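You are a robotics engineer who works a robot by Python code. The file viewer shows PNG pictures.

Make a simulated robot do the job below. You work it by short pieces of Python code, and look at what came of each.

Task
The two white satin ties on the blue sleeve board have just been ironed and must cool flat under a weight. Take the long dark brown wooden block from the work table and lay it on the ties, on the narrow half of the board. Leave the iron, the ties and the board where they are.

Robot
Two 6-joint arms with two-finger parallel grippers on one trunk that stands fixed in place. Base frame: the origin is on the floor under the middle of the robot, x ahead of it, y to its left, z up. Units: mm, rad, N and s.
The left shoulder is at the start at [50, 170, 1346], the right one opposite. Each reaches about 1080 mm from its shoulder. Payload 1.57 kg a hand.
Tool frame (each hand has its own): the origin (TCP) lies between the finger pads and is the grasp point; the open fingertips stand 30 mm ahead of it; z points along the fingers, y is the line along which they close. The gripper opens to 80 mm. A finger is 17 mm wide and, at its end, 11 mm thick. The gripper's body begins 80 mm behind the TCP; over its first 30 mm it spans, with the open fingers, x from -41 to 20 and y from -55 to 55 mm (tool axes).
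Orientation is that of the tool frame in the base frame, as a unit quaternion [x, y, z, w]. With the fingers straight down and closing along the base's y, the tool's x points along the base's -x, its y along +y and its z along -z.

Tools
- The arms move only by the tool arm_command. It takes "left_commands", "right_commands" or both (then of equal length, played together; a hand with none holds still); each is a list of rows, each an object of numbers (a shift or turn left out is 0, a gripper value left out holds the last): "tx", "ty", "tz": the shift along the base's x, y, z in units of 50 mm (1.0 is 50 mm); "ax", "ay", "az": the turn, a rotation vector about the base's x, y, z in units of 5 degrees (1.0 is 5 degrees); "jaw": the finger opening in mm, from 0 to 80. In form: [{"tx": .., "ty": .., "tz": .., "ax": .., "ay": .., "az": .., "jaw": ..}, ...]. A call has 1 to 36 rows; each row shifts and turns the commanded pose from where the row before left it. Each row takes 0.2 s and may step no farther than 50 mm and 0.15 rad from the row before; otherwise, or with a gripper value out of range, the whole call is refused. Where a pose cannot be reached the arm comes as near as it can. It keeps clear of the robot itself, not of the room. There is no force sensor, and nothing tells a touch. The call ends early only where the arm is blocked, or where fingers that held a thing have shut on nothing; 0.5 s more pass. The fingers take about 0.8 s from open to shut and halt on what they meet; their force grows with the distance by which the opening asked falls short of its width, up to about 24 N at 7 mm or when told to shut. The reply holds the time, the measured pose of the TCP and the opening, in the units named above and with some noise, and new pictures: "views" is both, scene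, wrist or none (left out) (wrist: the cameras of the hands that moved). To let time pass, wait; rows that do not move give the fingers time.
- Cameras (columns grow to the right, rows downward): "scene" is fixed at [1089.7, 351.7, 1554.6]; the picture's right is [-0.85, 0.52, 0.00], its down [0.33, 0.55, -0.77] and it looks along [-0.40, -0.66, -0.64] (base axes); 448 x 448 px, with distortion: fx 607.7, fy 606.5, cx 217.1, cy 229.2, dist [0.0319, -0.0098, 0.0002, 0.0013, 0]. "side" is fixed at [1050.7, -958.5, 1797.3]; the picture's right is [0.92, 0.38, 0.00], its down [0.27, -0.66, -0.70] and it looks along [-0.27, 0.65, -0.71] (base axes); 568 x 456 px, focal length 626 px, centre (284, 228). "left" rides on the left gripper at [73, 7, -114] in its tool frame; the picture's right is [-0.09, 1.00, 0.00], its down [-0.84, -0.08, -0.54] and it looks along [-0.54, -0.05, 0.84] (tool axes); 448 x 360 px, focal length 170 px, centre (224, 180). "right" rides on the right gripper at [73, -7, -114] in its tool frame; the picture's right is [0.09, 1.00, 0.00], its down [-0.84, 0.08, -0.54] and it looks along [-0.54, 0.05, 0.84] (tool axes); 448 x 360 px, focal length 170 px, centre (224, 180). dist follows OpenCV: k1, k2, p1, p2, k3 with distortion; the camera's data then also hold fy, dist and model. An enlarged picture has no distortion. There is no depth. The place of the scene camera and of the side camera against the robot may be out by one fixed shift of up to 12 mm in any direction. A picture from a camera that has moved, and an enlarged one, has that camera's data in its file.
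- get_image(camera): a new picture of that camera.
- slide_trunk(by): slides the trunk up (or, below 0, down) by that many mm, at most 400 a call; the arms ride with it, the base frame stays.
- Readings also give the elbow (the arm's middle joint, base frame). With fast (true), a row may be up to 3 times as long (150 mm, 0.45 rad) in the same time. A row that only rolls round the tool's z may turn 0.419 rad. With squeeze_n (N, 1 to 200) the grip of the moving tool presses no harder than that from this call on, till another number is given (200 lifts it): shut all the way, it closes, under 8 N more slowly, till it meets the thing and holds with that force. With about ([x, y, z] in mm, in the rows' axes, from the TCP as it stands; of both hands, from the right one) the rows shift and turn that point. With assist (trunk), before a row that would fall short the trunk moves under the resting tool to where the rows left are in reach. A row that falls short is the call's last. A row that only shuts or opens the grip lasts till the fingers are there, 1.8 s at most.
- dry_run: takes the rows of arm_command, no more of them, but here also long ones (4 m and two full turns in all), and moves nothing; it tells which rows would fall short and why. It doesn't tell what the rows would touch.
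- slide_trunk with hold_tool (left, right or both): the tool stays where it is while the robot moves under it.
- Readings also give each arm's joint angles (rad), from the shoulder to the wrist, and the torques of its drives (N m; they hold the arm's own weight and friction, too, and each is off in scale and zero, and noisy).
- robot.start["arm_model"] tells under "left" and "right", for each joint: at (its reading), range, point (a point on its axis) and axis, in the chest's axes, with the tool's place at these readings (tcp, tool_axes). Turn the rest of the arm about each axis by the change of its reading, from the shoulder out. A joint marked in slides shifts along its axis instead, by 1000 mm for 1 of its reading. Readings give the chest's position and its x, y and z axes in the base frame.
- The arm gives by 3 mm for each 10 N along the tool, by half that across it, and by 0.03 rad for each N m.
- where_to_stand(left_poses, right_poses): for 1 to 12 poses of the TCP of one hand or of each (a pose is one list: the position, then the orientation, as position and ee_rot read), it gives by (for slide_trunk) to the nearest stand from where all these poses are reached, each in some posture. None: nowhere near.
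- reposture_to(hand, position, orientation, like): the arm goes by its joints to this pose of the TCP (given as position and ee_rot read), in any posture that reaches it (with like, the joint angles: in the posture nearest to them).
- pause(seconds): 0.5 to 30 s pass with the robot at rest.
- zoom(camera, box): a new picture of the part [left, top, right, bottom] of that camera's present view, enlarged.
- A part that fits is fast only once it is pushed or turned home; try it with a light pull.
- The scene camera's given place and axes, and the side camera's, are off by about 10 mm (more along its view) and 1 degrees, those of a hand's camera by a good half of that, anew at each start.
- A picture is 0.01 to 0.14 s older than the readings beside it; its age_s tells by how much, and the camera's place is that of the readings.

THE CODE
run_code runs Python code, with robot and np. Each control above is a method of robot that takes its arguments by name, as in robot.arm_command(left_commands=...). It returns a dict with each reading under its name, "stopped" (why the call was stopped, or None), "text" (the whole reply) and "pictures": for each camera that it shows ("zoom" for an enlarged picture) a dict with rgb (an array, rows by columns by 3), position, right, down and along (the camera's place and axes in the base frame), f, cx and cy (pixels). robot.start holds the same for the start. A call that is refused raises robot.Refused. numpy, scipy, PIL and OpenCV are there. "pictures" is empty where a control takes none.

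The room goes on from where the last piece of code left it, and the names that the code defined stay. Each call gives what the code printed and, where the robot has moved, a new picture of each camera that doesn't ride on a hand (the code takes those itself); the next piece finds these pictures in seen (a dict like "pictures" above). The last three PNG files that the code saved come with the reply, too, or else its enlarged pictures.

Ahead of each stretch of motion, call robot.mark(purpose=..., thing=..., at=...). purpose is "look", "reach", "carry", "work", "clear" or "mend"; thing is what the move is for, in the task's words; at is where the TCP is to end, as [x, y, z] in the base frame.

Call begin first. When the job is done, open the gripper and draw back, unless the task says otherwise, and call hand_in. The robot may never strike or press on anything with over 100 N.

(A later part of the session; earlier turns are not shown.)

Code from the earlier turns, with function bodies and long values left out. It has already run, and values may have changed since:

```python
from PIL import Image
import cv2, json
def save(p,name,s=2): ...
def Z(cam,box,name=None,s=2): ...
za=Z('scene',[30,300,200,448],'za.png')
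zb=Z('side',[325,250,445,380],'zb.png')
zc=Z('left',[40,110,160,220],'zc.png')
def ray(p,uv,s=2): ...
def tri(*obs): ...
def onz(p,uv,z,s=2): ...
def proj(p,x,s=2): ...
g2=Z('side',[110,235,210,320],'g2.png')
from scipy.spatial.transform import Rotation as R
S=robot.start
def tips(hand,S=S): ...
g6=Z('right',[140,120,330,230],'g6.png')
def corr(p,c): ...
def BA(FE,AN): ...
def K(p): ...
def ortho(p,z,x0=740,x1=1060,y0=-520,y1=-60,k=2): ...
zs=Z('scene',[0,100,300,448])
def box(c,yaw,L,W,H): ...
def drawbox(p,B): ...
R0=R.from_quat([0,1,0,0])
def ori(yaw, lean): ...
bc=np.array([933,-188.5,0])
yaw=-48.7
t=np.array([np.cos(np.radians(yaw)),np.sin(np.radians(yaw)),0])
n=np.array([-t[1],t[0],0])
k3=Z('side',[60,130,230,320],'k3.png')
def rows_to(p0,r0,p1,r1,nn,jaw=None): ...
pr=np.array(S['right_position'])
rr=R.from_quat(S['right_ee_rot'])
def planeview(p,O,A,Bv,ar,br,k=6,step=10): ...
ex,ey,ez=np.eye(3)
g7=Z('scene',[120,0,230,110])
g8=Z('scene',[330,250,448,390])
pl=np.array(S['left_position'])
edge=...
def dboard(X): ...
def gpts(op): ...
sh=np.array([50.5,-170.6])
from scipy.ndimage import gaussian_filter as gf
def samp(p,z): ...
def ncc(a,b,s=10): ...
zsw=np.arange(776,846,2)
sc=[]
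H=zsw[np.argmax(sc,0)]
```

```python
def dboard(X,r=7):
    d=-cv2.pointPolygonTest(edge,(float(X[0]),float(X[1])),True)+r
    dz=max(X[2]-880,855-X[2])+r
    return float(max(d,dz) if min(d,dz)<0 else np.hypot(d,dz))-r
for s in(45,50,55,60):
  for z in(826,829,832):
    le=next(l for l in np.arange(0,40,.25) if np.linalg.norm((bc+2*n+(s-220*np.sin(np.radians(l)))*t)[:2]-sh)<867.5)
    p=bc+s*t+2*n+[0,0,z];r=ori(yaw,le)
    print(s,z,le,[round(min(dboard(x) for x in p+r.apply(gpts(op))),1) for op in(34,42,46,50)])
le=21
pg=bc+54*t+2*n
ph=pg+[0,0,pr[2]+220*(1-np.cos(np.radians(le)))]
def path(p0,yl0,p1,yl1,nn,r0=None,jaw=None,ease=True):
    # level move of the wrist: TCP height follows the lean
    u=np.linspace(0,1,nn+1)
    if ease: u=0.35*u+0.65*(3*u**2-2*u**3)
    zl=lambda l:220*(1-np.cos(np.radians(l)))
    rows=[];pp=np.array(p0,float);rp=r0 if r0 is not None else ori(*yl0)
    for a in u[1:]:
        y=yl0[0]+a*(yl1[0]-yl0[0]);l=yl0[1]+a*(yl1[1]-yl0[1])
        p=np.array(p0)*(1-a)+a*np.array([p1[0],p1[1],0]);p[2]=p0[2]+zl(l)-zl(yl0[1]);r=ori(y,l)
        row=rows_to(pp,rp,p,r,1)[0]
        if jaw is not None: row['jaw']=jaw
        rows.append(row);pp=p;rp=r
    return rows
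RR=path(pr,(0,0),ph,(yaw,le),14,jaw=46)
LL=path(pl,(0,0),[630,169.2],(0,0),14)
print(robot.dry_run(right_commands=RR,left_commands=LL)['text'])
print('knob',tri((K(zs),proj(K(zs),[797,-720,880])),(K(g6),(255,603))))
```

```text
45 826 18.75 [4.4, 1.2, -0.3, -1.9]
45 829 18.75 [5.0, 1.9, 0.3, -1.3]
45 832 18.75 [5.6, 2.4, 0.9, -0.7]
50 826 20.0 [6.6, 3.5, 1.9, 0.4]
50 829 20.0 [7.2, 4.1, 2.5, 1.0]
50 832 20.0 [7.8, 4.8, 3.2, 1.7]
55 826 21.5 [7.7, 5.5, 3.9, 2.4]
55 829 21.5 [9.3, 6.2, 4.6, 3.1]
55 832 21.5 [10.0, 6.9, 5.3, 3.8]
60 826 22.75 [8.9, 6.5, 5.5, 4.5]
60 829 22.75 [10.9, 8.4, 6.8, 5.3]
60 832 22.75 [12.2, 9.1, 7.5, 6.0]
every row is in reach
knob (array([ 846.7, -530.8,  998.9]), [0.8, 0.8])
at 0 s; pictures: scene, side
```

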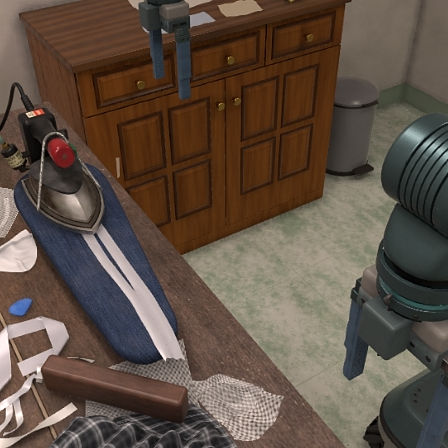

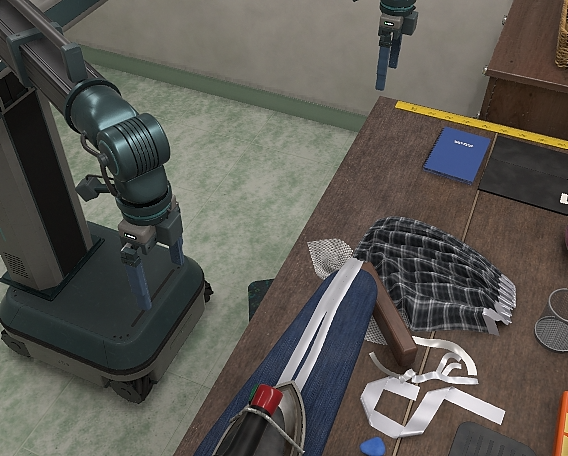

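```python
robot.mark(purpose='reach',thing='long dark brown wooden block',at=[float(pg[0]),float(pg[1]),828.])
a=robot.arm_command(right_commands=RR,left_commands=LL)
print(a['text'])
if a['stopped'] is None and a['left_position'][0]<650:
    m0=Z('right',[120,60,330,230],'m0.png');m0['cam']='right'
    a=robot.slide_trunk(by=-230)
    print(a['text'])
    m1=Z('right',[100,40,350,240],'m1.png');m1['cam']='right'
    m2=Z('side',[325,230,455,380],'m2.png');m2['cam']='side'
    A1=a
print(pg,ori(yaw,le).as_quat())
```

```text
time_s: 2.1
left_position: [740.8, 170.6, 1122.9]
left_ee_rot: [0.0, 1.0, 0.001, -0.001]
left_grip_width: 80.1
left_joint angles: [0.002, 0.0, 0.127, 0.162, 0.0, -1.571, -0.002]
left_joint torques: [0.35, 0.04, -0.15, -0.25, 0.01, 0.02, -0.02]
left_elbow: [639.4, 174.1, 1345.9]
right_position: [727.5, -428.2, 1124.1]
right_ee_rot: [0.096, 0.995, -0.006, 0.041]
right_grip_width: 46.1
right_joint angles: [0.368, 0.0, 0.161, 0.143, 0.01, -1.489, -0.176]
right_joint torques: [0.49, 0.07, -0.31, -0.19, 0.01, 0.04, -0.01]
right_elbow: [614.6, -389.1, 1346.0]
right hand out of reach, approached as far as the arm can: row 5 (row 5: the arm can't take that pose from this posture; short by 35.0 mm and 0.087 rad)
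left joints allow a turn about the tool's z of: [2.967, -2.967]
right joints allow a turn about the tool's z of: [3.142, -2.793]
trunk travel left (down, up): [-851.0, 119.0]
chest position: [2.4, -1.0, 1345.1]
chest axes: [[1.0, 0.0001, -0.0016], [-0.0001, 1.0, 0.0004], [0.0016, -0.0004, 1.0]]
[ 970.14261834 -227.74825987    0.        ] [ 0.40540539  0.8957883  -0.07513745  0.16602455]
at 2 s; pictures: scene, side
```

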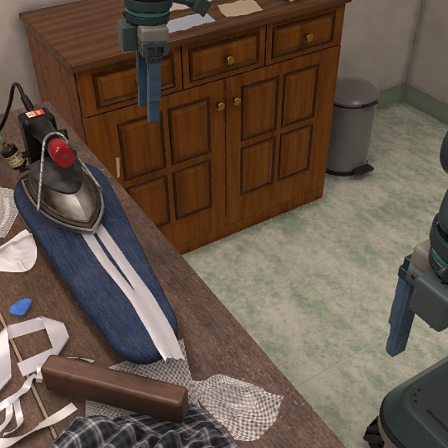

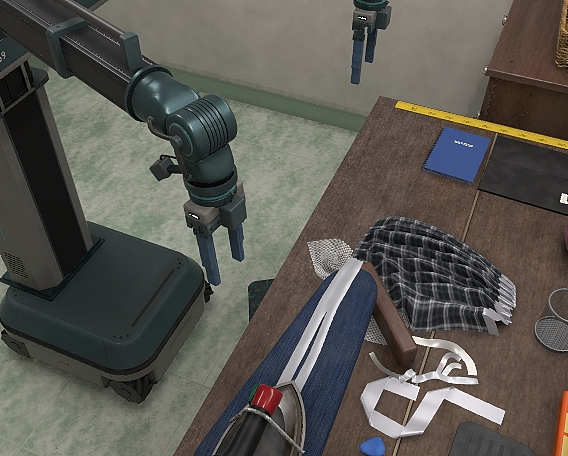

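```python
def state(a,h='right'):
    p=np.array(a[h+'_position'],float);r=R.from_quat(a[h+'_ee_rot'])
    e=(r*R0.inv()).as_euler('ZYX',degrees=True)
    return p,r,(e[0],-e[1]),e[2]
p,r,yl,ro=state(a);print(p,yl,ro)
print(np.round([[x[k] for k in('tx','ty','tz','ax','ay','az')] for x in RR],3))
print(pr+50*np.sum([[x[k] for k in('tx','ty','tz')] for x in RR[:4]],0))
print('rest',robot.dry_run(right_commands=RR[4:])['text'])
print('rest both',robot.dry_run(right_commands=RR[4:],left_commands=LL[4:])['text'])
for dz in(-8,-6,-4,-3,-2,-1,-.5,0,.5,1,2,3,4,6,8):
    row=dict(RR[4]);row['tz']+=dz/50
    print(dz,robot.dry_run(right_commands=[row]+RR[5:])['text'][:170])
```

```text
[ 727.5 -428.2 1124.1] (np.float64(-11.01227999234048), np.float64(4.7416406207626425)) -0.23365647239366222
[[ 0.217  0.18   0.    -0.002 -0.145 -0.336]
 [ 0.324  0.269  0.002 -0.011 -0.216 -0.502]
 [ 0.414  0.344  0.005 -0.028 -0.275 -0.64 ]
 [ 0.485  0.403  0.009 -0.052 -0.32  -0.751]
 [ 0.539  0.448  0.014 -0.082 -0.35  -0.834]
 [ 0.575  0.477  0.019 -0.116 -0.366 -0.889]
 [ 0.593  0.492  0.025 -0.149 -0.367 -0.917]
 [ 0.593  0.492  0.03  -0.177 -0.354 -0.917]
 [ 0.575  0.477  0.034 -0.199 -0.328 -0.889]
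 [ 0.539  0.448  0.036 -0.209 -0.293 -0.834]
 [ 0.485  0.403  0.036 -0.206 -0.25  -0.751]
 [ 0.414  0.344  0.034 -0.188 -0.202 -0.64 ]
 [ 0.324  0.269  0.028 -0.155 -0.151 -0.502]
 [ 0.217  0.18   0.02  -0.107 -0.097 -0.336]]
[ 727.4329316  -429.28626356 1124.17353936]
rest right hand would fall short: row 5 (row 5: the arm can't take that pose from this posture; short by 38.0 mm and 0.087 rad; no clear posture reaches the last pose from here; with assist the robot looks for a place from which the rows are in reach)
rest both right hand would fall short: row 5 (row 5: the arm can't take that pose from this posture; short by 38.0 mm and 0.087 rad; no clear posture reaches the last pose from here; with assist the robot looks for a place from which the rows are in reach)
-8 right hand would fall short: row 1 (row 1: the arm can't take that pose from this posture; short by 30.0 mm and 0.07 rad; no clear posture reaches the last pose from here
-6 right hand would fall short: row 1 (row 1: the arm can't take that pose from this posture; short by 24.0 mm and 0.052 rad; no clear posture reaches the last pose from her
-4 right hand would fall short: row 1 (row 1: the arm can't take that pose from this posture; short by 24.0 mm and 0.052 rad; no clear posture reaches the last pose from her
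-3 right hand would fall short: row 1, 5 (row 1: the arm can't take that pose from this posture; short by 12.0 mm and 0.035 rad; no clear posture reaches the last pose from 
-2 right hand would fall short: row 2 (row 2: the arm can't take that pose from this posture; short by 37.0 mm and 0.087 rad; no clear posture reaches the last pose from her
-1 right hand would fall short: row 3 (row 3: the arm can't take that pose from this posture; short by 19.0 mm and 0.052 rad; no clear posture reaches the last pose from her
-0.5 right hand would fall short: row 4 (row 4: the arm can't take that pose from this posture; short by 29.0 mm and 0.07 rad; no clear posture reaches the last pose from here
0 right hand would fall short: row 5 (row 5: the arm can't take that pose from this posture; short by 38.0 mm and 0.087 rad; no clear posture reaches the last pose from her
0.5 right hand would fall short: row 5 (row 5: the arm can't take that pose from this posture; short by 13.0 mm and 0.035 rad; no clear posture reaches the last pose from her
1 every row is in reach
2 every row is in reach
3 right hand would fall short: row 1, 5 (row 1: the arm can't take that pose from this posture; short by 12.0 mm and 0.035 rad; no clear posture reaches the last pose from 
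4 right hand would fall short: row 1, 5 (row 1: the arm can't take that pose from this posture; short by 12.0 mm and 0.017 rad; no clear posture reaches the last pose from 
6 right hand would fall short: row 1 (row 1: the arm can't take that pose from this posture; short by 24.0 mm and 0.052 rad; no clear posture reaches the last pose from her
8 right hand would fall short: row 1 (row 1: the arm can't take that pose from this posture; short by 30.0 mm and 0.07 rad; no clear posture reaches the last pose from here
at 2 s; pictures: scene, side
```

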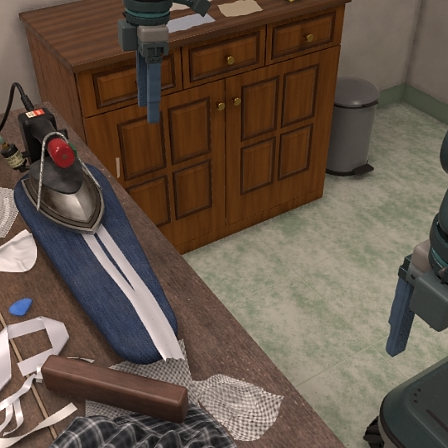

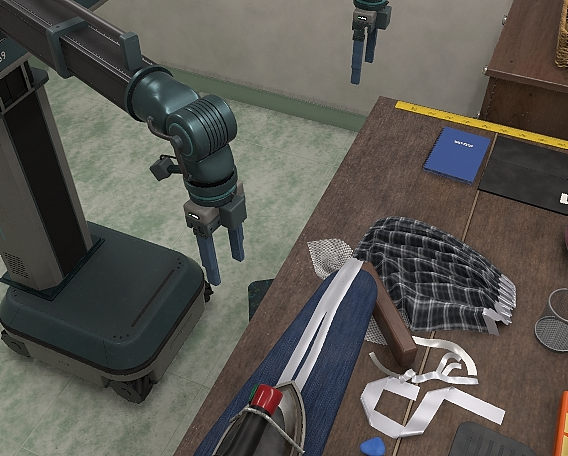

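```python
def ok(rows,hand='right'):
    return robot.dry_run(**{hand+'_commands':rows})['text'].startswith('every')
def centre(rows,hand='right',grid=np.arange(-3,3.01,.25),verbose=True):
    out=[]
    for row in rows:
        good=[]
        for dz in grid:
            q=dict(row);q['tz']=q.get('tz',0)+float(dz)/50
            if ok(out+[q],hand): good.append(dz)
        if verbose: print(min(good) if good else None,max(good) if good else None,len(good))
        q=dict(row);q['tz']=q.get('tz',0)+float((min(good)+max(good))/2 if good else 0)/50
        out.append(q)
    return out
import time;t0=time.time()
RR2=centre(RR[4:])
print(time.time()-t0)
```

```text
-2.0 2.75 20
-2.0 3.0 21
-1.25 3.0 18
-1.75 3.0 20
-1.25 3.0 18
-2.25 2.75 21
-2.5 2.5 21
-3.0 2.25 22
-2.25 3.0 22
-2.75 2.25 21
47.5051646232605
at 2 s; pictures: scene, side
```

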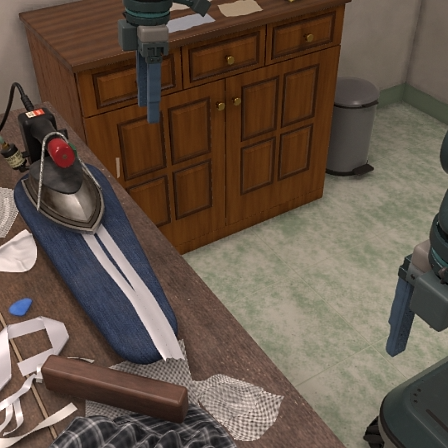

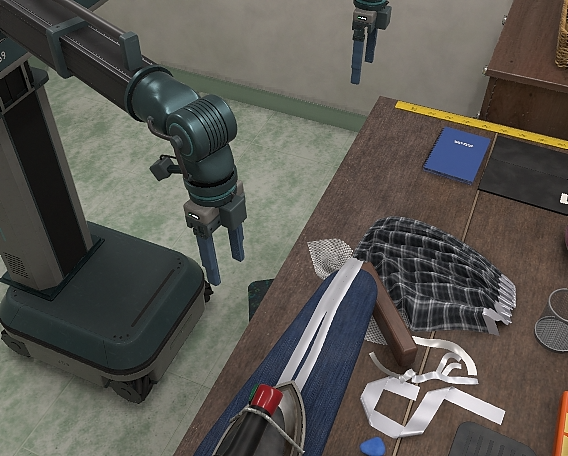

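```python
LL2=centre(LL[4:],'left',grid=np.arange(-4,4.01,.5))
print(robot.dry_run(right_commands=RR2,left_commands=LL2)['text'])
robot.mark(purpose='reach',thing='long dark brown wooden block',at=[float(pg[0]),float(pg[1]),828.])
a=robot.arm_command(right_commands=RR2,left_commands=LL2)
print(a['text'])
A0=a
if 'out of reach' not in a['text'] and a['left_position'][0]<650:
    m0=Z('right',[120,60,330,230],'m0.png');m0['cam']='right'
    a=robot.slide_trunk(by=-230)
    print(a['text'])
    m1=Z('right',[100,40,350,240],'m1.png');m1['cam']='right'
    m2=Z('side',[325,230,455,380],'m2.png');m2['cam']='side'
    A1=a
print(pg,state(a))
```

```text
-3.0 1.5 10
-2.5 2.0 10
-2.0 2.5 10
-2.5 2.0 10
-2.0 2.5 10
-2.0 2.5 10
-2.5 2.0 10
-2.5 2.0 10
-2.0 2.5 10
-2.5 2.0 10
every row is in reach
time_s: 5.1
left_position: [616.1, 170.8, 1124.0]
left_ee_rot: [0.0, 1.0, 0.0, -0.001]
left_grip_width: 80.1
left_joint angles: [0.0, 0.0, 0.065, 0.099, 0.0, -1.571, 0.0]
left_joint torques: [-0.27, 0.1, -0.14, -0.28, -0.01, 0.01, 0.02]
left_elbow: [515.8, 169.0, 1342.3]
right_position: [967.6, -226.8, 1137.8]
right_ee_rot: [0.406, 0.896, -0.076, 0.166]
right_grip_width: 46.1
right_joint angles: [-0.003, 0.0, 0.237, 0.227, -0.283, -1.333, 0.888]
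right_joint torques: [0.0, 0.09, 0.09, -0.37, -0.16, 0.18, -0.02]
right_elbow: [817.3, -169.1, 1344.0]
left joints allow a turn about the tool's z of: [2.967, -2.967]
right joints allow a turn about the tool's z of: [2.094, -3.84]
trunk travel left (down, up): [-851.0, 119.0]
chest position: [2.5, 0.6, 1345.0]
chest axes: [[1.0, 0.0001, -0.0017], [-0.0001, 1.0, 0.0], [0.0017, 0.0, 1.0]]
time_s: 8.2
left_position: [615.3, 170.0, 894.0]
left_ee_rot: [0.0, 1.0, 0.0, -0.001]
left_grip_width: 80.1
left_joint angles: [0.0, 0.0, 0.065, 0.099, 0.0, -1.571, 0.0]
left_joint torques: [0.51, 0.05, 0.33, -0.16, -0.01, 0.0, 0.0]
left_elbow: [515.8, 169.9, 1113.6]
right_position: [967.1, -227.2, 907.6]
right_ee_rot: [0.406, 0.896, -0.076, 0.166]
right_grip_width: 46.1
right_joint angles: [-0.003, 0.0, 0.236, 0.227, -0.284, -1.332, 0.888]
right_joint torques: [0.18, 0.08, 0.33, 0.2, -0.19, 0.21, -0.02]
right_elbow: [813.6, -167.5, 1116.2]
trunk travel left (down, up): [-621.0, 349.0]
chest position: [1.1, 0.4, 1114.4]
chest axes: [[1.0, 0.0, -0.0017], [0.0, 1.0, 0.0], [0.0017, 0.0, 1.0]]
[ 970.14261834 -227.74825987    0.        ] (array([ 967.1, -227.2,  907.6]), Rotation.from_matrix(array([[-0.61559426,  0.75204399,  0.23552824],
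                            [ 0.7016296 ,  0.65911143, -0.27071761],
                            [-0.35883091, -0.00139862, -0.93340153]])), (np.float64(-48.7370033244771), np.float64(21.028415579039642)), np.float64(-0.08585284622487174))
at 8 s; pictures: scene, side, m0.png, m1.png, m2.png
```

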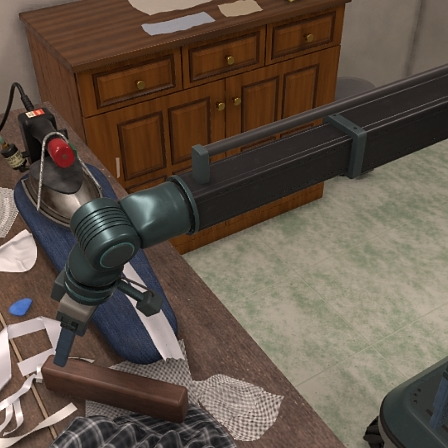

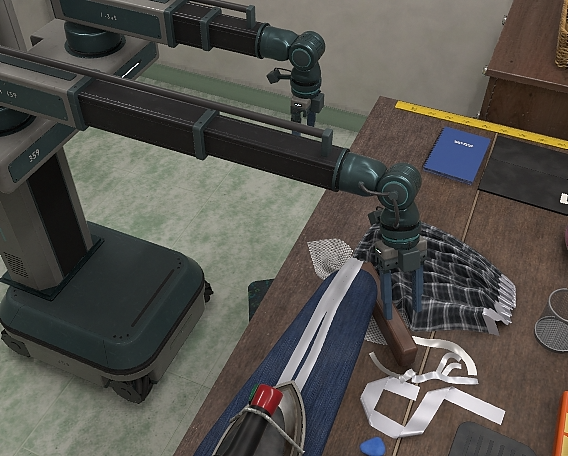

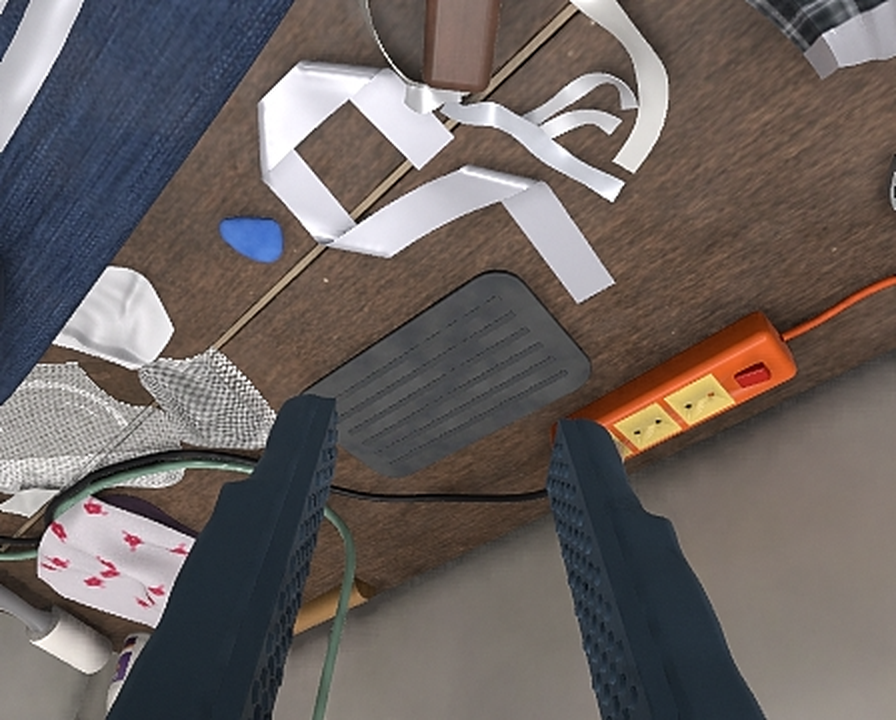

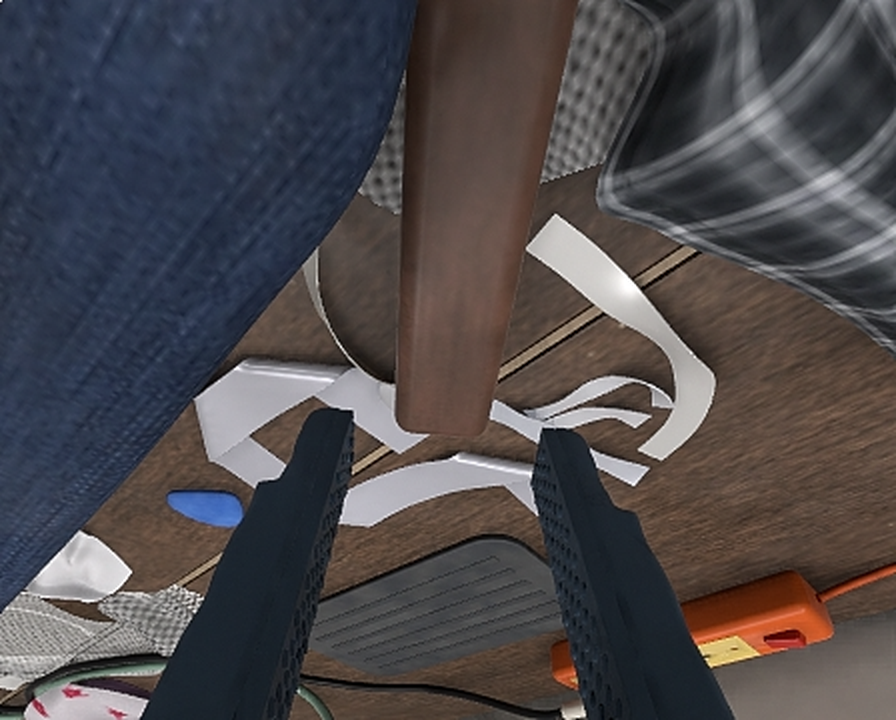

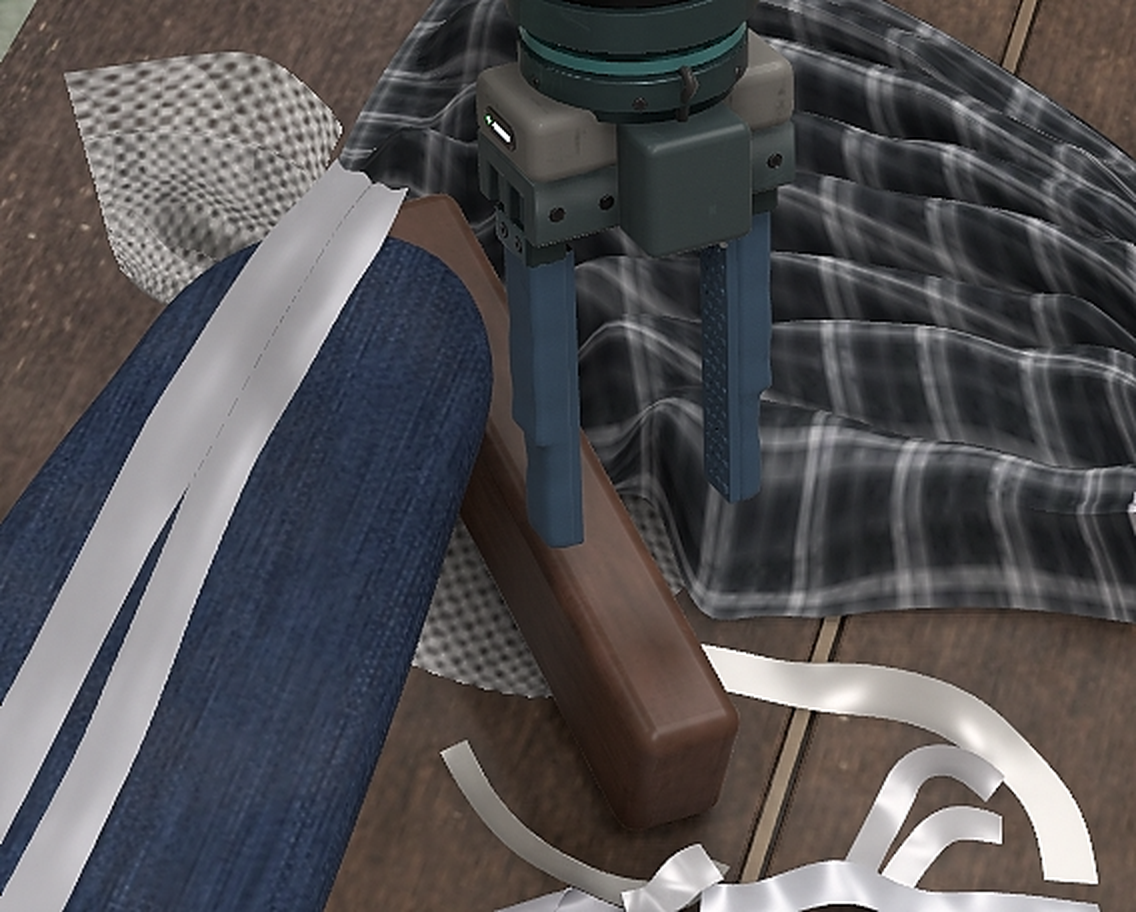

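```python
m3=Z('scene',[30,300,130,400],'m3.png');m3['cam']='scene'
m4=robot.get_image(camera='right')['pictures']['right'];m4['cam']='right'
m5=Z('right',[130,0,330,160]);m5['cam']='right'
p1,r1,_,_=state(A1)
for g in (m1,m2,m3):
    print(g['cam'],[(sx,sy,proj(K(g),p1+r1.apply([sx*8.3,sy*23.6,29.6])).round().tolist()) for sx in(-1,1) for sy in(-1,1)])
for k,X,uv0,uv1 in(('rib1',[993,-220,778.5],None,(527,249)),('rib2',[989.7,-204.1,779.3],None,(555,214)),('ribE1',[1186.4,-321.9,779.6],(578,302),None),('ribE2',[1191,-292.4,778.1],(614,283),None)):
    print(k,proj(K(m0),X).round(),uv0,proj(K(m1),X).round(),uv1)
Image.fromarray(np.hstack([planeview(m5,bc+[0,0,829],n,t,(-70,50),(-60,130),k=5),planeview(m5,bc+[0,0,868],n,t,(-70,50),(-60,130),k=5)])).save('o1.png')
pp=p1.copy();pp[2]=829
print((p1-bc)@t,(p1-bc)@n,[round(min(dboard(x) for x in pp+r1.apply(gpts(op))),1) for op in(34,42,46,50)])
```

```text
right [(-1, -1, [357.0, 468.0]), (-1, 1, [535.0, 482.0]), (1, -1, [358.0, 409.0]), (1, 1, [546.0, 426.0])]
side [(-1, -1, [589.0, 541.0]), (-1, 1, [734.0, 502.0]), (1, -1, [565.0, 513.0]), (1, 1, [708.0, 475.0])]
scene [(-1, -1, [369.0, 289.0]), (-1, 1, [228.0, 511.0]), (1, -1, [460.0, 334.0]), (1, 1, [323.0, 557.0])]
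rib1 [516. -55.] None [525. 243.] (527, 249)
rib2 [537. -88.] None [556. 208.] (555, 214)
ribE1 [575. 302.] (578, 302) [584. 558.] None
ribE2 [614. 281.] (614, 283) [629. 542.] None
51.579978844053834 0.07604240238150438 [6.1, 3.0, 1.5, -0.1]
at 8 s; pictures: m3.png, o1.png
```

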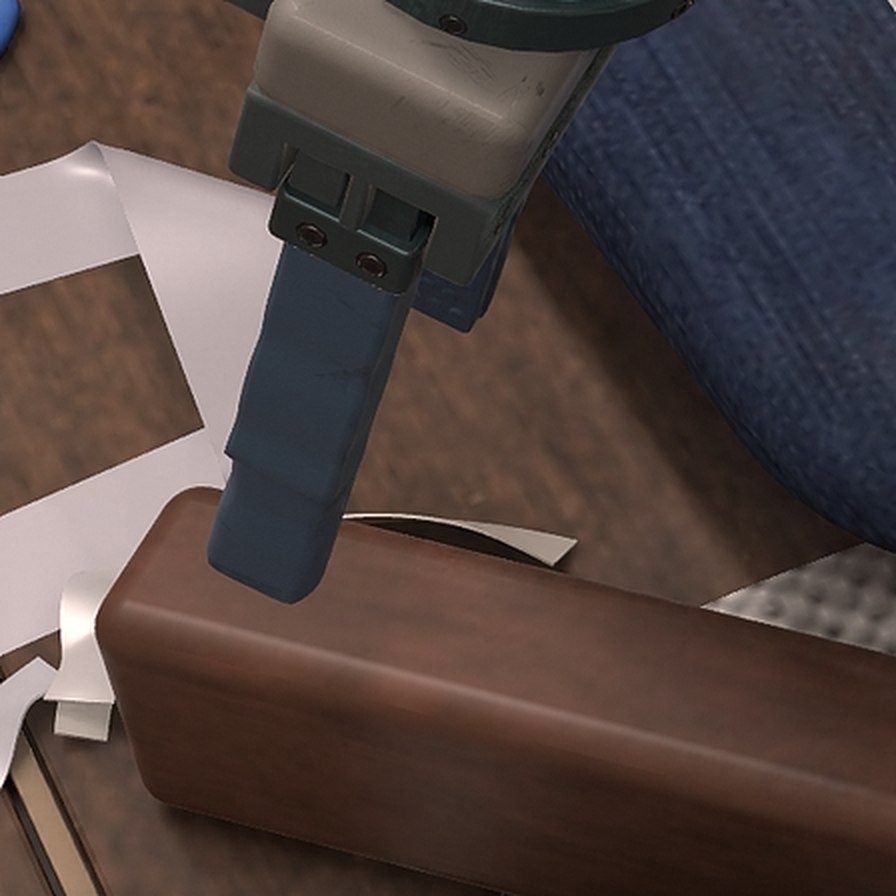

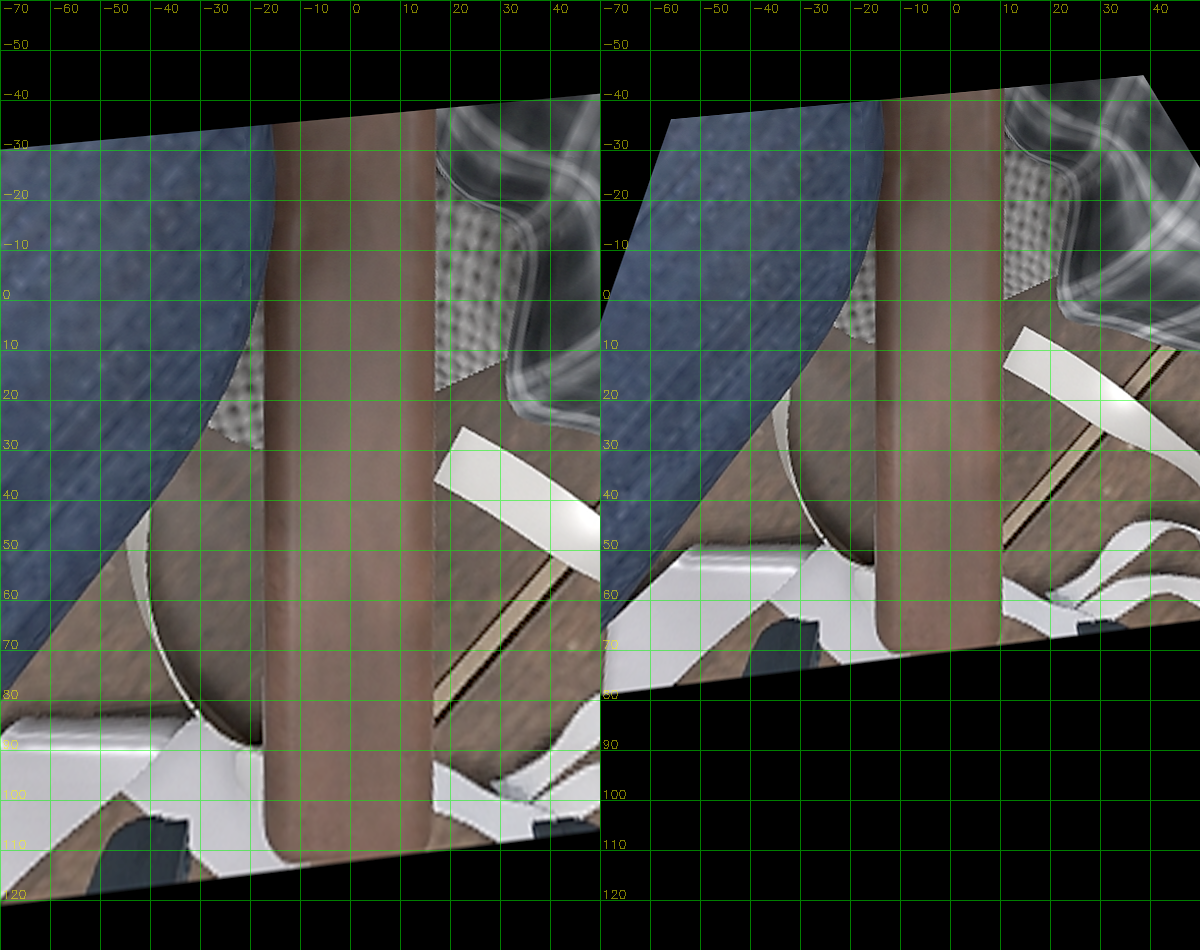

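```python
d=2.5*n+2.5*t
rows=centre([dict(tx=float(d[0]/50),ty=float(d[1]/50),jaw=43)],grid=np.arange(-4,4.01,.5))
robot.mark(purpose='reach',thing='long dark brown wooden block',at=[float(p1[0]+d[0]),float(p1[1]+d[1]),828.])
a=robot.arm_command(right_commands=rows);print(a['text'])
p2,r2,_,_=state(a);pp=p2.copy();pp[2]=827.5
cl=min(dboard(x) for x in pp+r2.apply(gpts(a['right_grip_width'])))
print((p2-bc)@t,(p2-bc)@n,cl)
if cl>3.5 and 0<(p2-bc)@n<4.2:
    a=robot.slide_trunk(by=-80);print(a['text'])
    n1=Z('right',[80,40,370,330],'n1.png');n1['cam']='right'
    n2=Z('side',[335,260,445,380],'n2.png');n2['cam']='side'
    n3=Z('scene',[30,290,200,448],'n3.png');n3['cam']='scene'
```

```text
-2.5 2.5 11
time_s: 9.6
left_position: [615.4, 170.1, 894.0]
left_ee_rot: [0.0, 1.0, 0.0, -0.001]
left_grip_width: 80.1
left_joint angles: [0.0, 0.0, 0.065, 0.099, 0.0, -1.571, 0.0]
left_joint torques: [0.01, 0.1, 0.13, -0.24, -0.01, 0.0, 0.01]
left_elbow: [515.8, 169.9, 1113.6]
right_position: [971.4, -227.0, 907.6]
right_ee_rot: [0.406, 0.895, -0.077, 0.166]
right_grip_width: 42.9
right_joint angles: [-0.003, 0.0, 0.237, 0.23, -0.284, -1.333, 0.89]
right_joint torques: [-0.46, 0.09, 0.24, -0.42, -0.27, 0.25, 0.04]
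right_elbow: [820.4, -163.2, 1115.6]
right joints allow a turn about the tool's z of: [2.094, -3.84]
trunk travel left (down, up): [-621.0, 349.0]
chest position: [1.1, 0.4, 1114.5]
chest axes: [[1.0, 0.0, -0.0017], [0.0, 1.0, 0.0], [0.0017, 0.0, 1.0]]
54.26773318958514 3.4384785100387485 6.560232444161414
time_s: 11.1
left_position: [615.7, 170.4, 814.3]
left_ee_rot: [0.0, 1.0, 0.0, -0.001]
left_grip_width: 80.1
left_joint angles: [0.0, 0.0, 0.065, 0.099, 0.0, -1.571, 0.0]
left_joint torques: [0.22, 0.1, 0.04, 0.39, -0.02, 0.0, 0.02]
left_elbow: [513.7, 169.6, 1035.1]
right_position: [969.2, -227.2, 828.1]
right_ee_rot: [0.406, 0.895, -0.077, 0.166]
right_grip_width: 42.9
right_joint angles: [-0.003, 0.0, 0.236, 0.232, -0.284, -1.333, 0.89]
right_joint torques: [-0.01, 0.11, 0.45, 0.37, -0.14, 0.16, -0.01]
right_elbow: [816.6, -168.9, 1034.8]
trunk travel left (down, up): [-541.0, 429.0]
chest position: [1.0, 0.3, 1035.5]
chest axes: [[1.0, 0.0, -0.0016], [0.0, 1.0, 0.0], [0.0016, 0.0, 1.0]]
at 11 s; pictures: scene, side, n1.png, n2.png, n3.png
```

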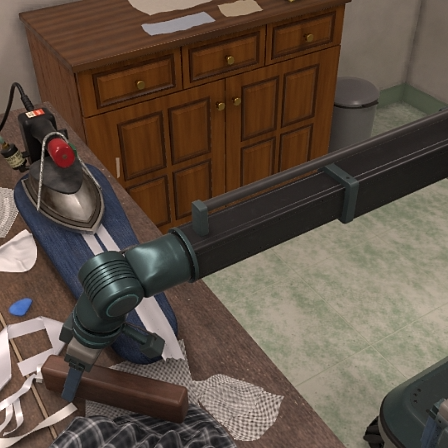

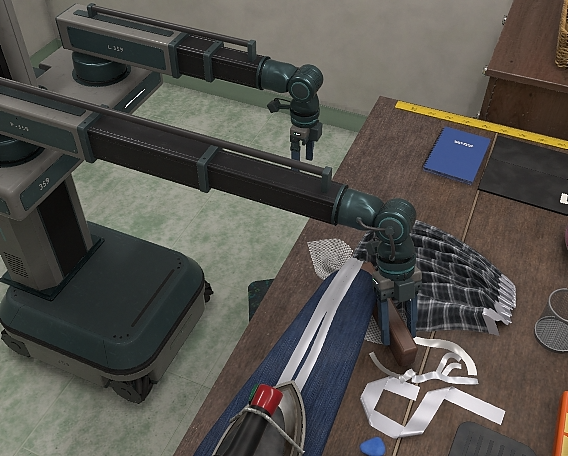

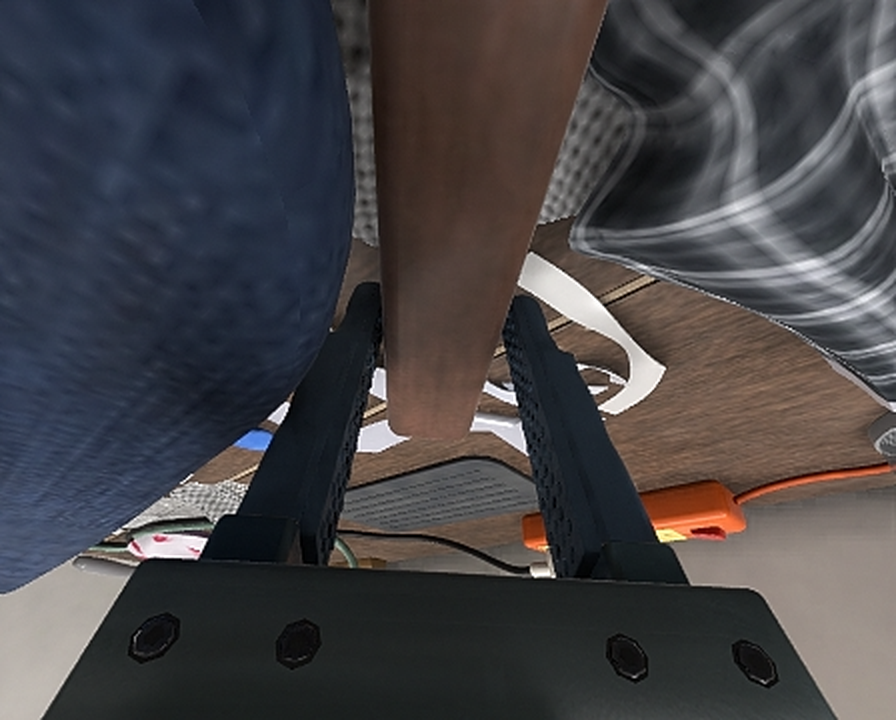

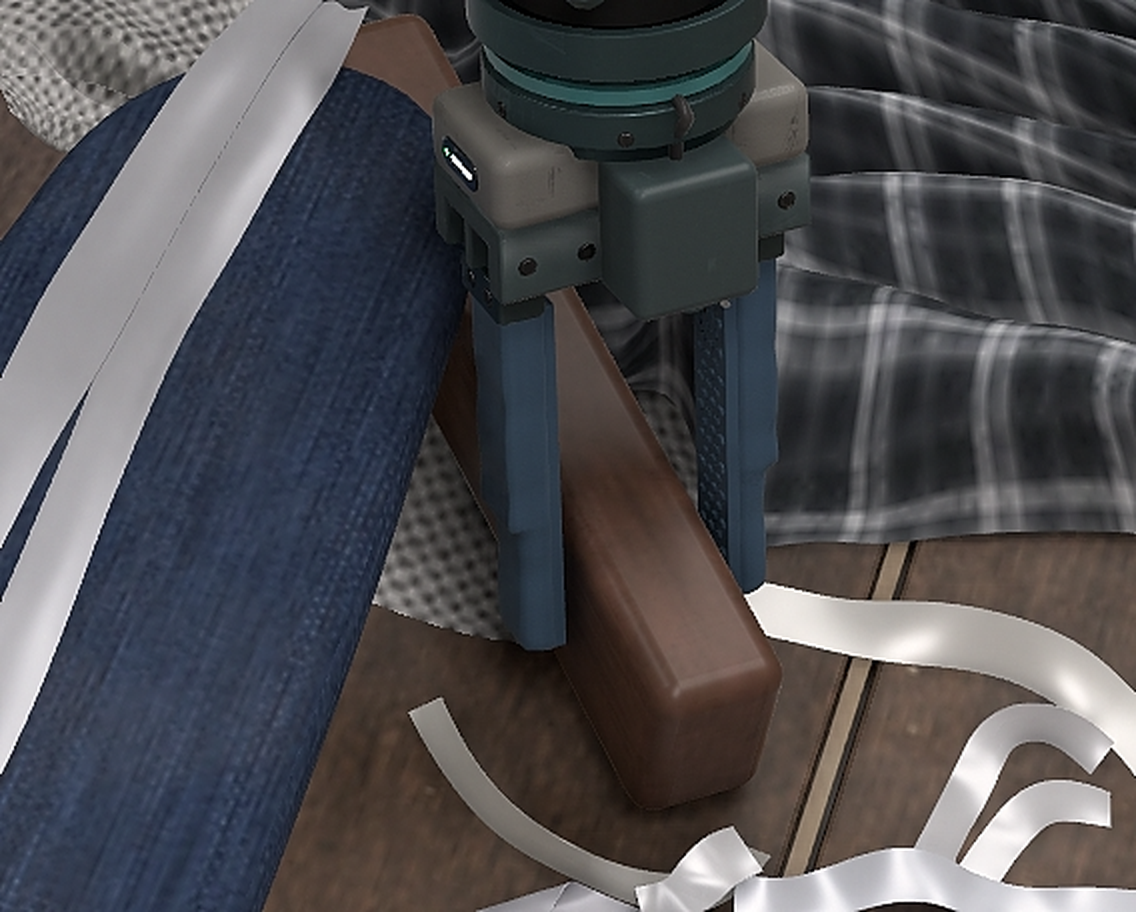

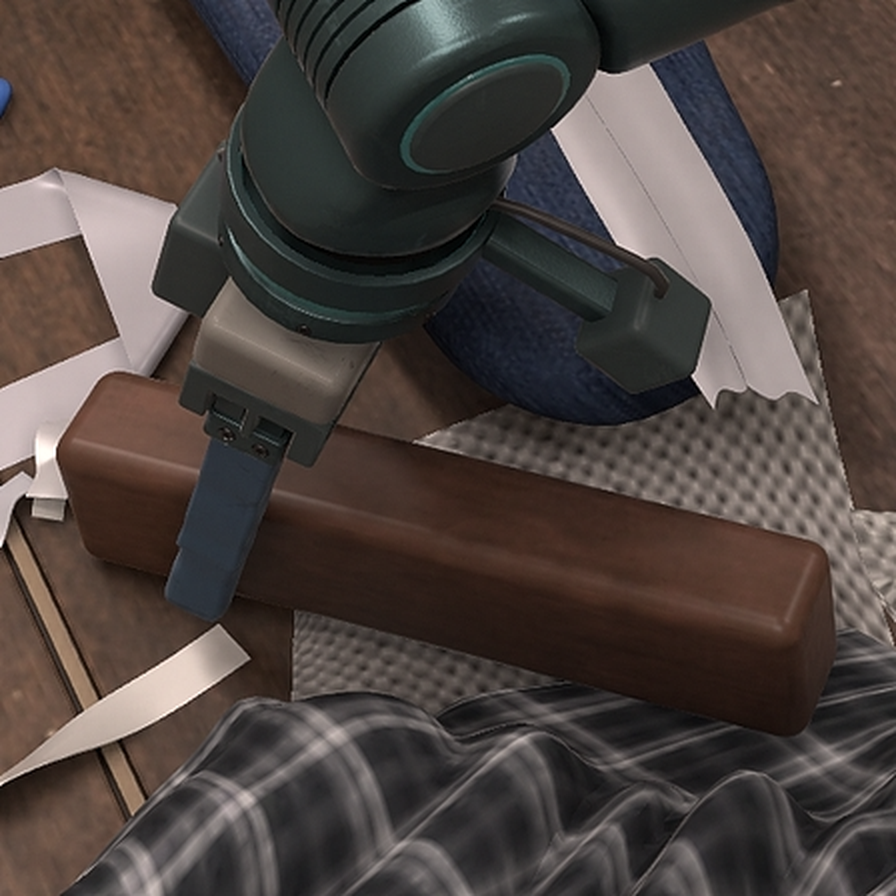

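```python
a=robot.arm_command(right_commands=[dict(jaw=0)]);print(a['text'])
AG=a
q0=Z('right',[80,0,370,230]);q0['cam']='right'
q0s=Z('scene',[30,290,200,448]);q0s['cam']='scene'
if 28<a['right_grip_width']<37:
    robot.mark(purpose='carry',thing='long dark brown wooden block',at=[845.,-358.,927.])
    a=robot.slide_trunk(by=13);print(a['text'])
q1=Z('right',[80,0,370,230],'n1.png');q1['cam']='right'
q2=Z('side',[335,250,445,380],'n2.png');q2['cam']='side'
q3=Z('scene',[30,290,200,448],'n3.png');q3['cam']='scene'
Image.fromarray(np.hstack([q0['rgb'],q1['rgb']]).astype(np.uint8)).save('n1.png')
```

```text
time_s: 12.0
left_position: [615.8, 170.5, 814.2]
left_ee_rot: [0.0, 1.0, 0.0, -0.001]
left_grip_width: 80.1
left_joint angles: [0.0, 0.0, 0.065, 0.099, 0.0, -1.571, 0.0]
left_joint torques: [-0.02, 0.04, -0.03, -0.11, -0.01, 0.01, 0.01]
left_elbow: [513.7, 169.6, 1035.1]
right_position: [969.7, -227.6, 827.9]
right_ee_rot: [0.406, 0.895, -0.078, 0.165]
right_grip_width: 34.8
right_joint angles: [-0.003, 0.0, 0.236, 0.232, -0.284, -1.335, 0.888]
right_joint torques: [-0.11, 0.05, -0.48, -0.38, -0.17, 0.2, 0.03]
right_elbow: [819.1, -167.9, 1034.3]
right joints allow a turn about the tool's z of: [2.094, -3.84]
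trunk travel left (down, up): [-541.0, 429.0]
chest position: [1.1, 0.3, 1035.5]
chest axes: [[1.0, 0.0, -0.0017], [0.0, 1.0, 0.0], [0.0017, 0.0, 1.0]]
time_s: 12.9
left_position: [616.7, 170.0, 826.8]
left_ee_rot: [0.0, 1.0, 0.0, -0.001]
left_grip_width: 80.1
left_joint angles: [0.0, 0.0, 0.065, 0.099, 0.0, -1.571, 0.0]
left_joint torques: [-0.25, 0.06, 0.2, 0.13, -0.02, 0.02, 0.03]
left_elbow: [517.9, 168.2, 1049.0]
right_position: [972.0, -227.0, 842.3]
right_ee_rot: [0.405, 0.895, -0.079, 0.168]
right_grip_width: 34.8
right_joint angles: [-0.005, 0.0, 0.236, 0.232, -0.291, -1.332, 0.892]
right_joint torques: [0.33, 0.07, -0.44, 0.02, -0.26, 0.3, 0.01]
right_elbow: [816.1, -163.3, 1051.4]
trunk travel left (down, up): [-554.0, 416.0]
chest position: [3.1, -0.0, 1048.2]
chest axes: [[1.0, 0.0, -0.0021], [0.0, 1.0, 0.0001], [0.0021, -0.0001, 1.0]]
at 13 s; pictures: scene, side, n2.png, n3.png, n1.png
```

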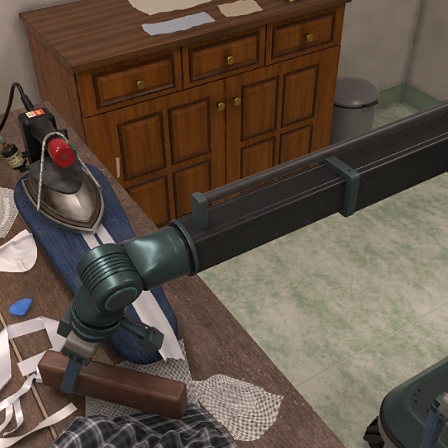

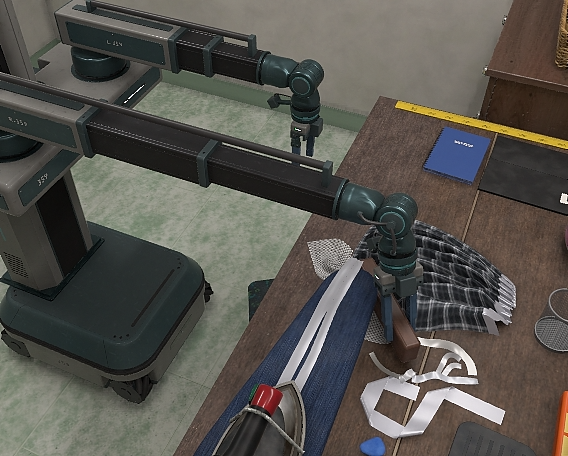

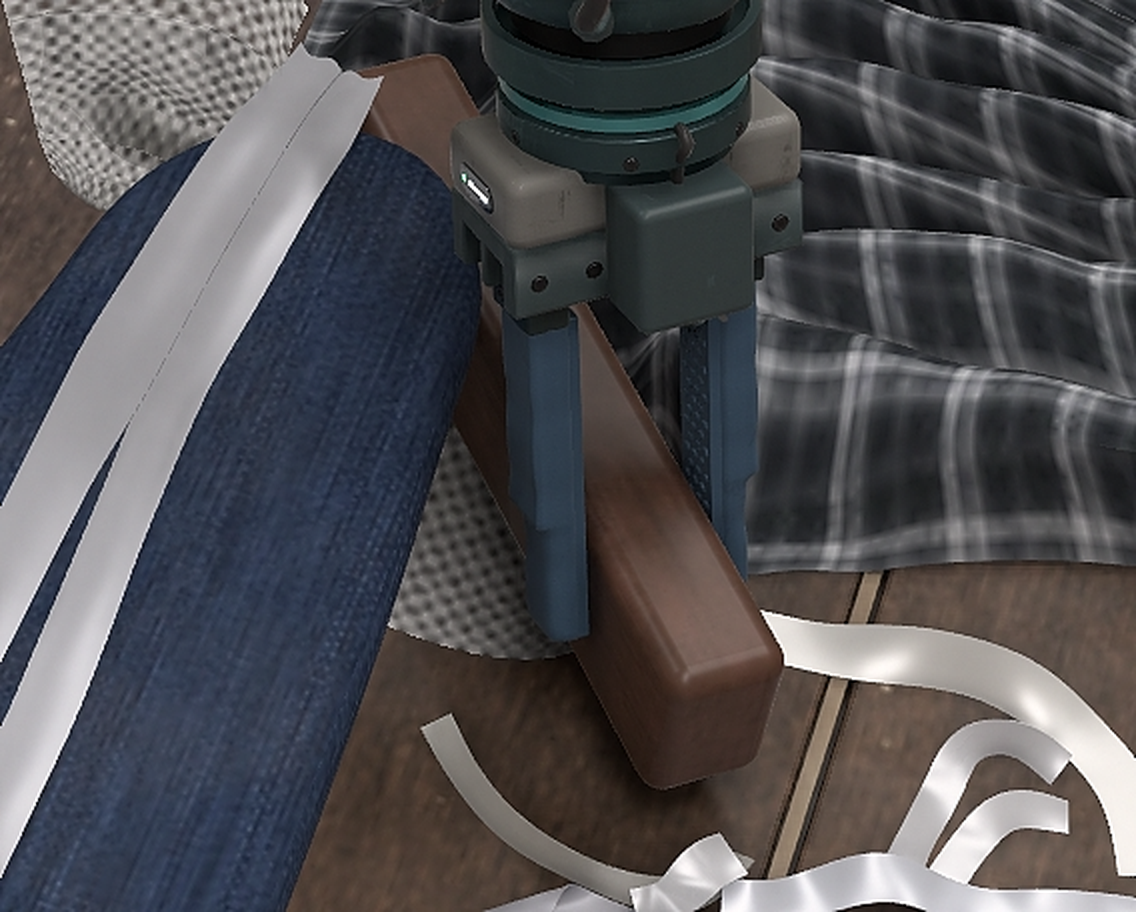

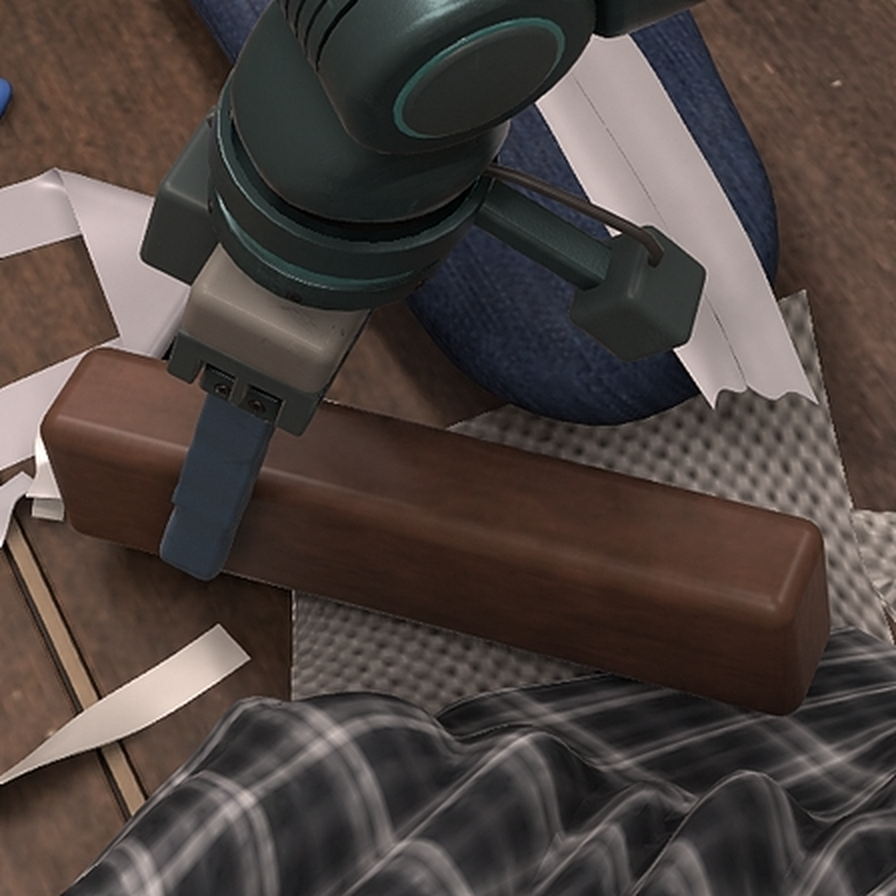

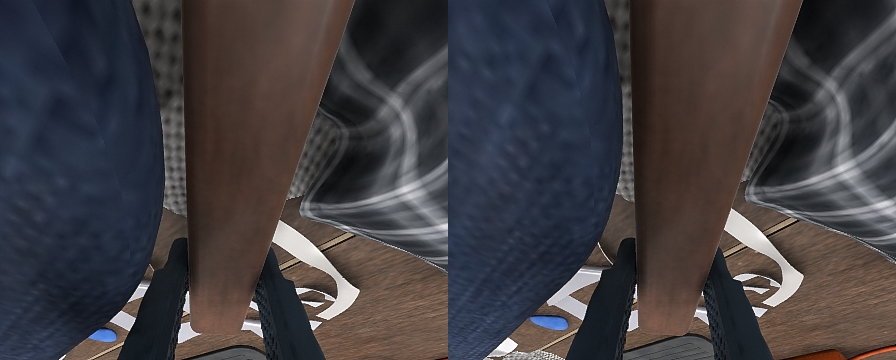

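```python
rows=centre([dict(ty=.16),dict(ty=.16)],grid=np.arange(-4,4.01,1.))
robot.mark(purpose='carry',thing='long dark brown wooden block',at=[845.,-358.,927.])
a=robot.arm_command(right_commands=rows);print(a['text'])
p3,r3,_,_=state(a);print((p3-bc)@t,(p3-bc)@n)
q4=Z('right',[80,0,370,230]);q4['cam']='right'
if (p3-bc)@n>11:
    a=robot.slide_trunk(by=115);print(a['text'])
q5=Z('right',[80,0,370,230]);q5['cam']='right'
q6=Z('side',[315,190,475,360],'n2.png');q6['cam']='side'
q7=Z('scene',[0,230,210,440],'n3.png');q7['cam']='scene'
Image.fromarray(np.hstack([q4['rgb'],q5['rgb']]).astype(np.uint8)).save('n1.png')
```

```text
-2.0 2.0 5
-2.0 2.0 5
time_s: 13.7
left_position: [616.6, 170.1, 826.8]
left_ee_rot: [0.0, 1.0, 0.0, -0.001]
left_grip_width: 80.1
left_joint angles: [0.0, 0.0, 0.065, 0.099, 0.0, -1.571, 0.0]
left_joint torques: [0.09, 0.1, -0.12, 0.01, -0.01, 0.01, 0.02]
left_elbow: [517.9, 168.2, 1049.0]
right_position: [971.6, -211.5, 840.5]
right_ee_rot: [0.406, 0.895, -0.076, 0.168]
right_grip_width: 34.8
right_joint angles: [-0.021, 0.0, 0.236, 0.232, -0.291, -1.333, 0.909]
right_joint torques: [0.26, 0.09, -0.36, -0.44, -0.26, 0.23, -0.03]
right_elbow: [816.9, -155.1, 1050.8]
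right joints allow a turn about the tool's z of: [2.094, -3.84]
trunk travel left (down, up): [-554.0, 416.0]
chest position: [3.0, 0.1, 1048.2]
chest axes: [[1.0, -0.0001, -0.002], [0.0001, 1.0, 0.0], [0.002, 0.0, 1.0]]
42.75513945387293 13.818757190134004
time_s: 15.6
left_position: [616.0, 169.6, 941.5]
left_ee_rot: [0.0, 1.0, 0.0, -0.001]
left_grip_width: 80.1
left_joint angles: [-0.002, 0.0, 0.065, 0.099, 0.0, -1.571, 0.0]
left_joint torques: [0.58, 0.06, 0.12, -0.09, -0.03, 0.01, -0.03]
left_elbow: [514.5, 169.6, 1163.7]
right_position: [972.0, -210.9, 956.2]
right_ee_rot: [0.406, 0.895, -0.076, 0.168]
right_grip_width: 34.8
right_joint angles: [-0.023, 0.0, 0.236, 0.232, -0.29, -1.335, 0.909]
right_joint torques: [-0.35, 0.1, -0.49, -0.61, -0.3, 0.27, 0.03]
right_elbow: [815.8, -153.2, 1161.5]
trunk travel left (down, up): [-669.0, 301.0]
chest position: [2.8, 0.1, 1162.3]
chest axes: [[1.0, 0.0, -0.0021], [0.0, 1.0, 0.0001], [0.0021, -0.0001, 1.0]]
at 16 s; pictures: scene, side, n2.png, n3.png, n1.png
```

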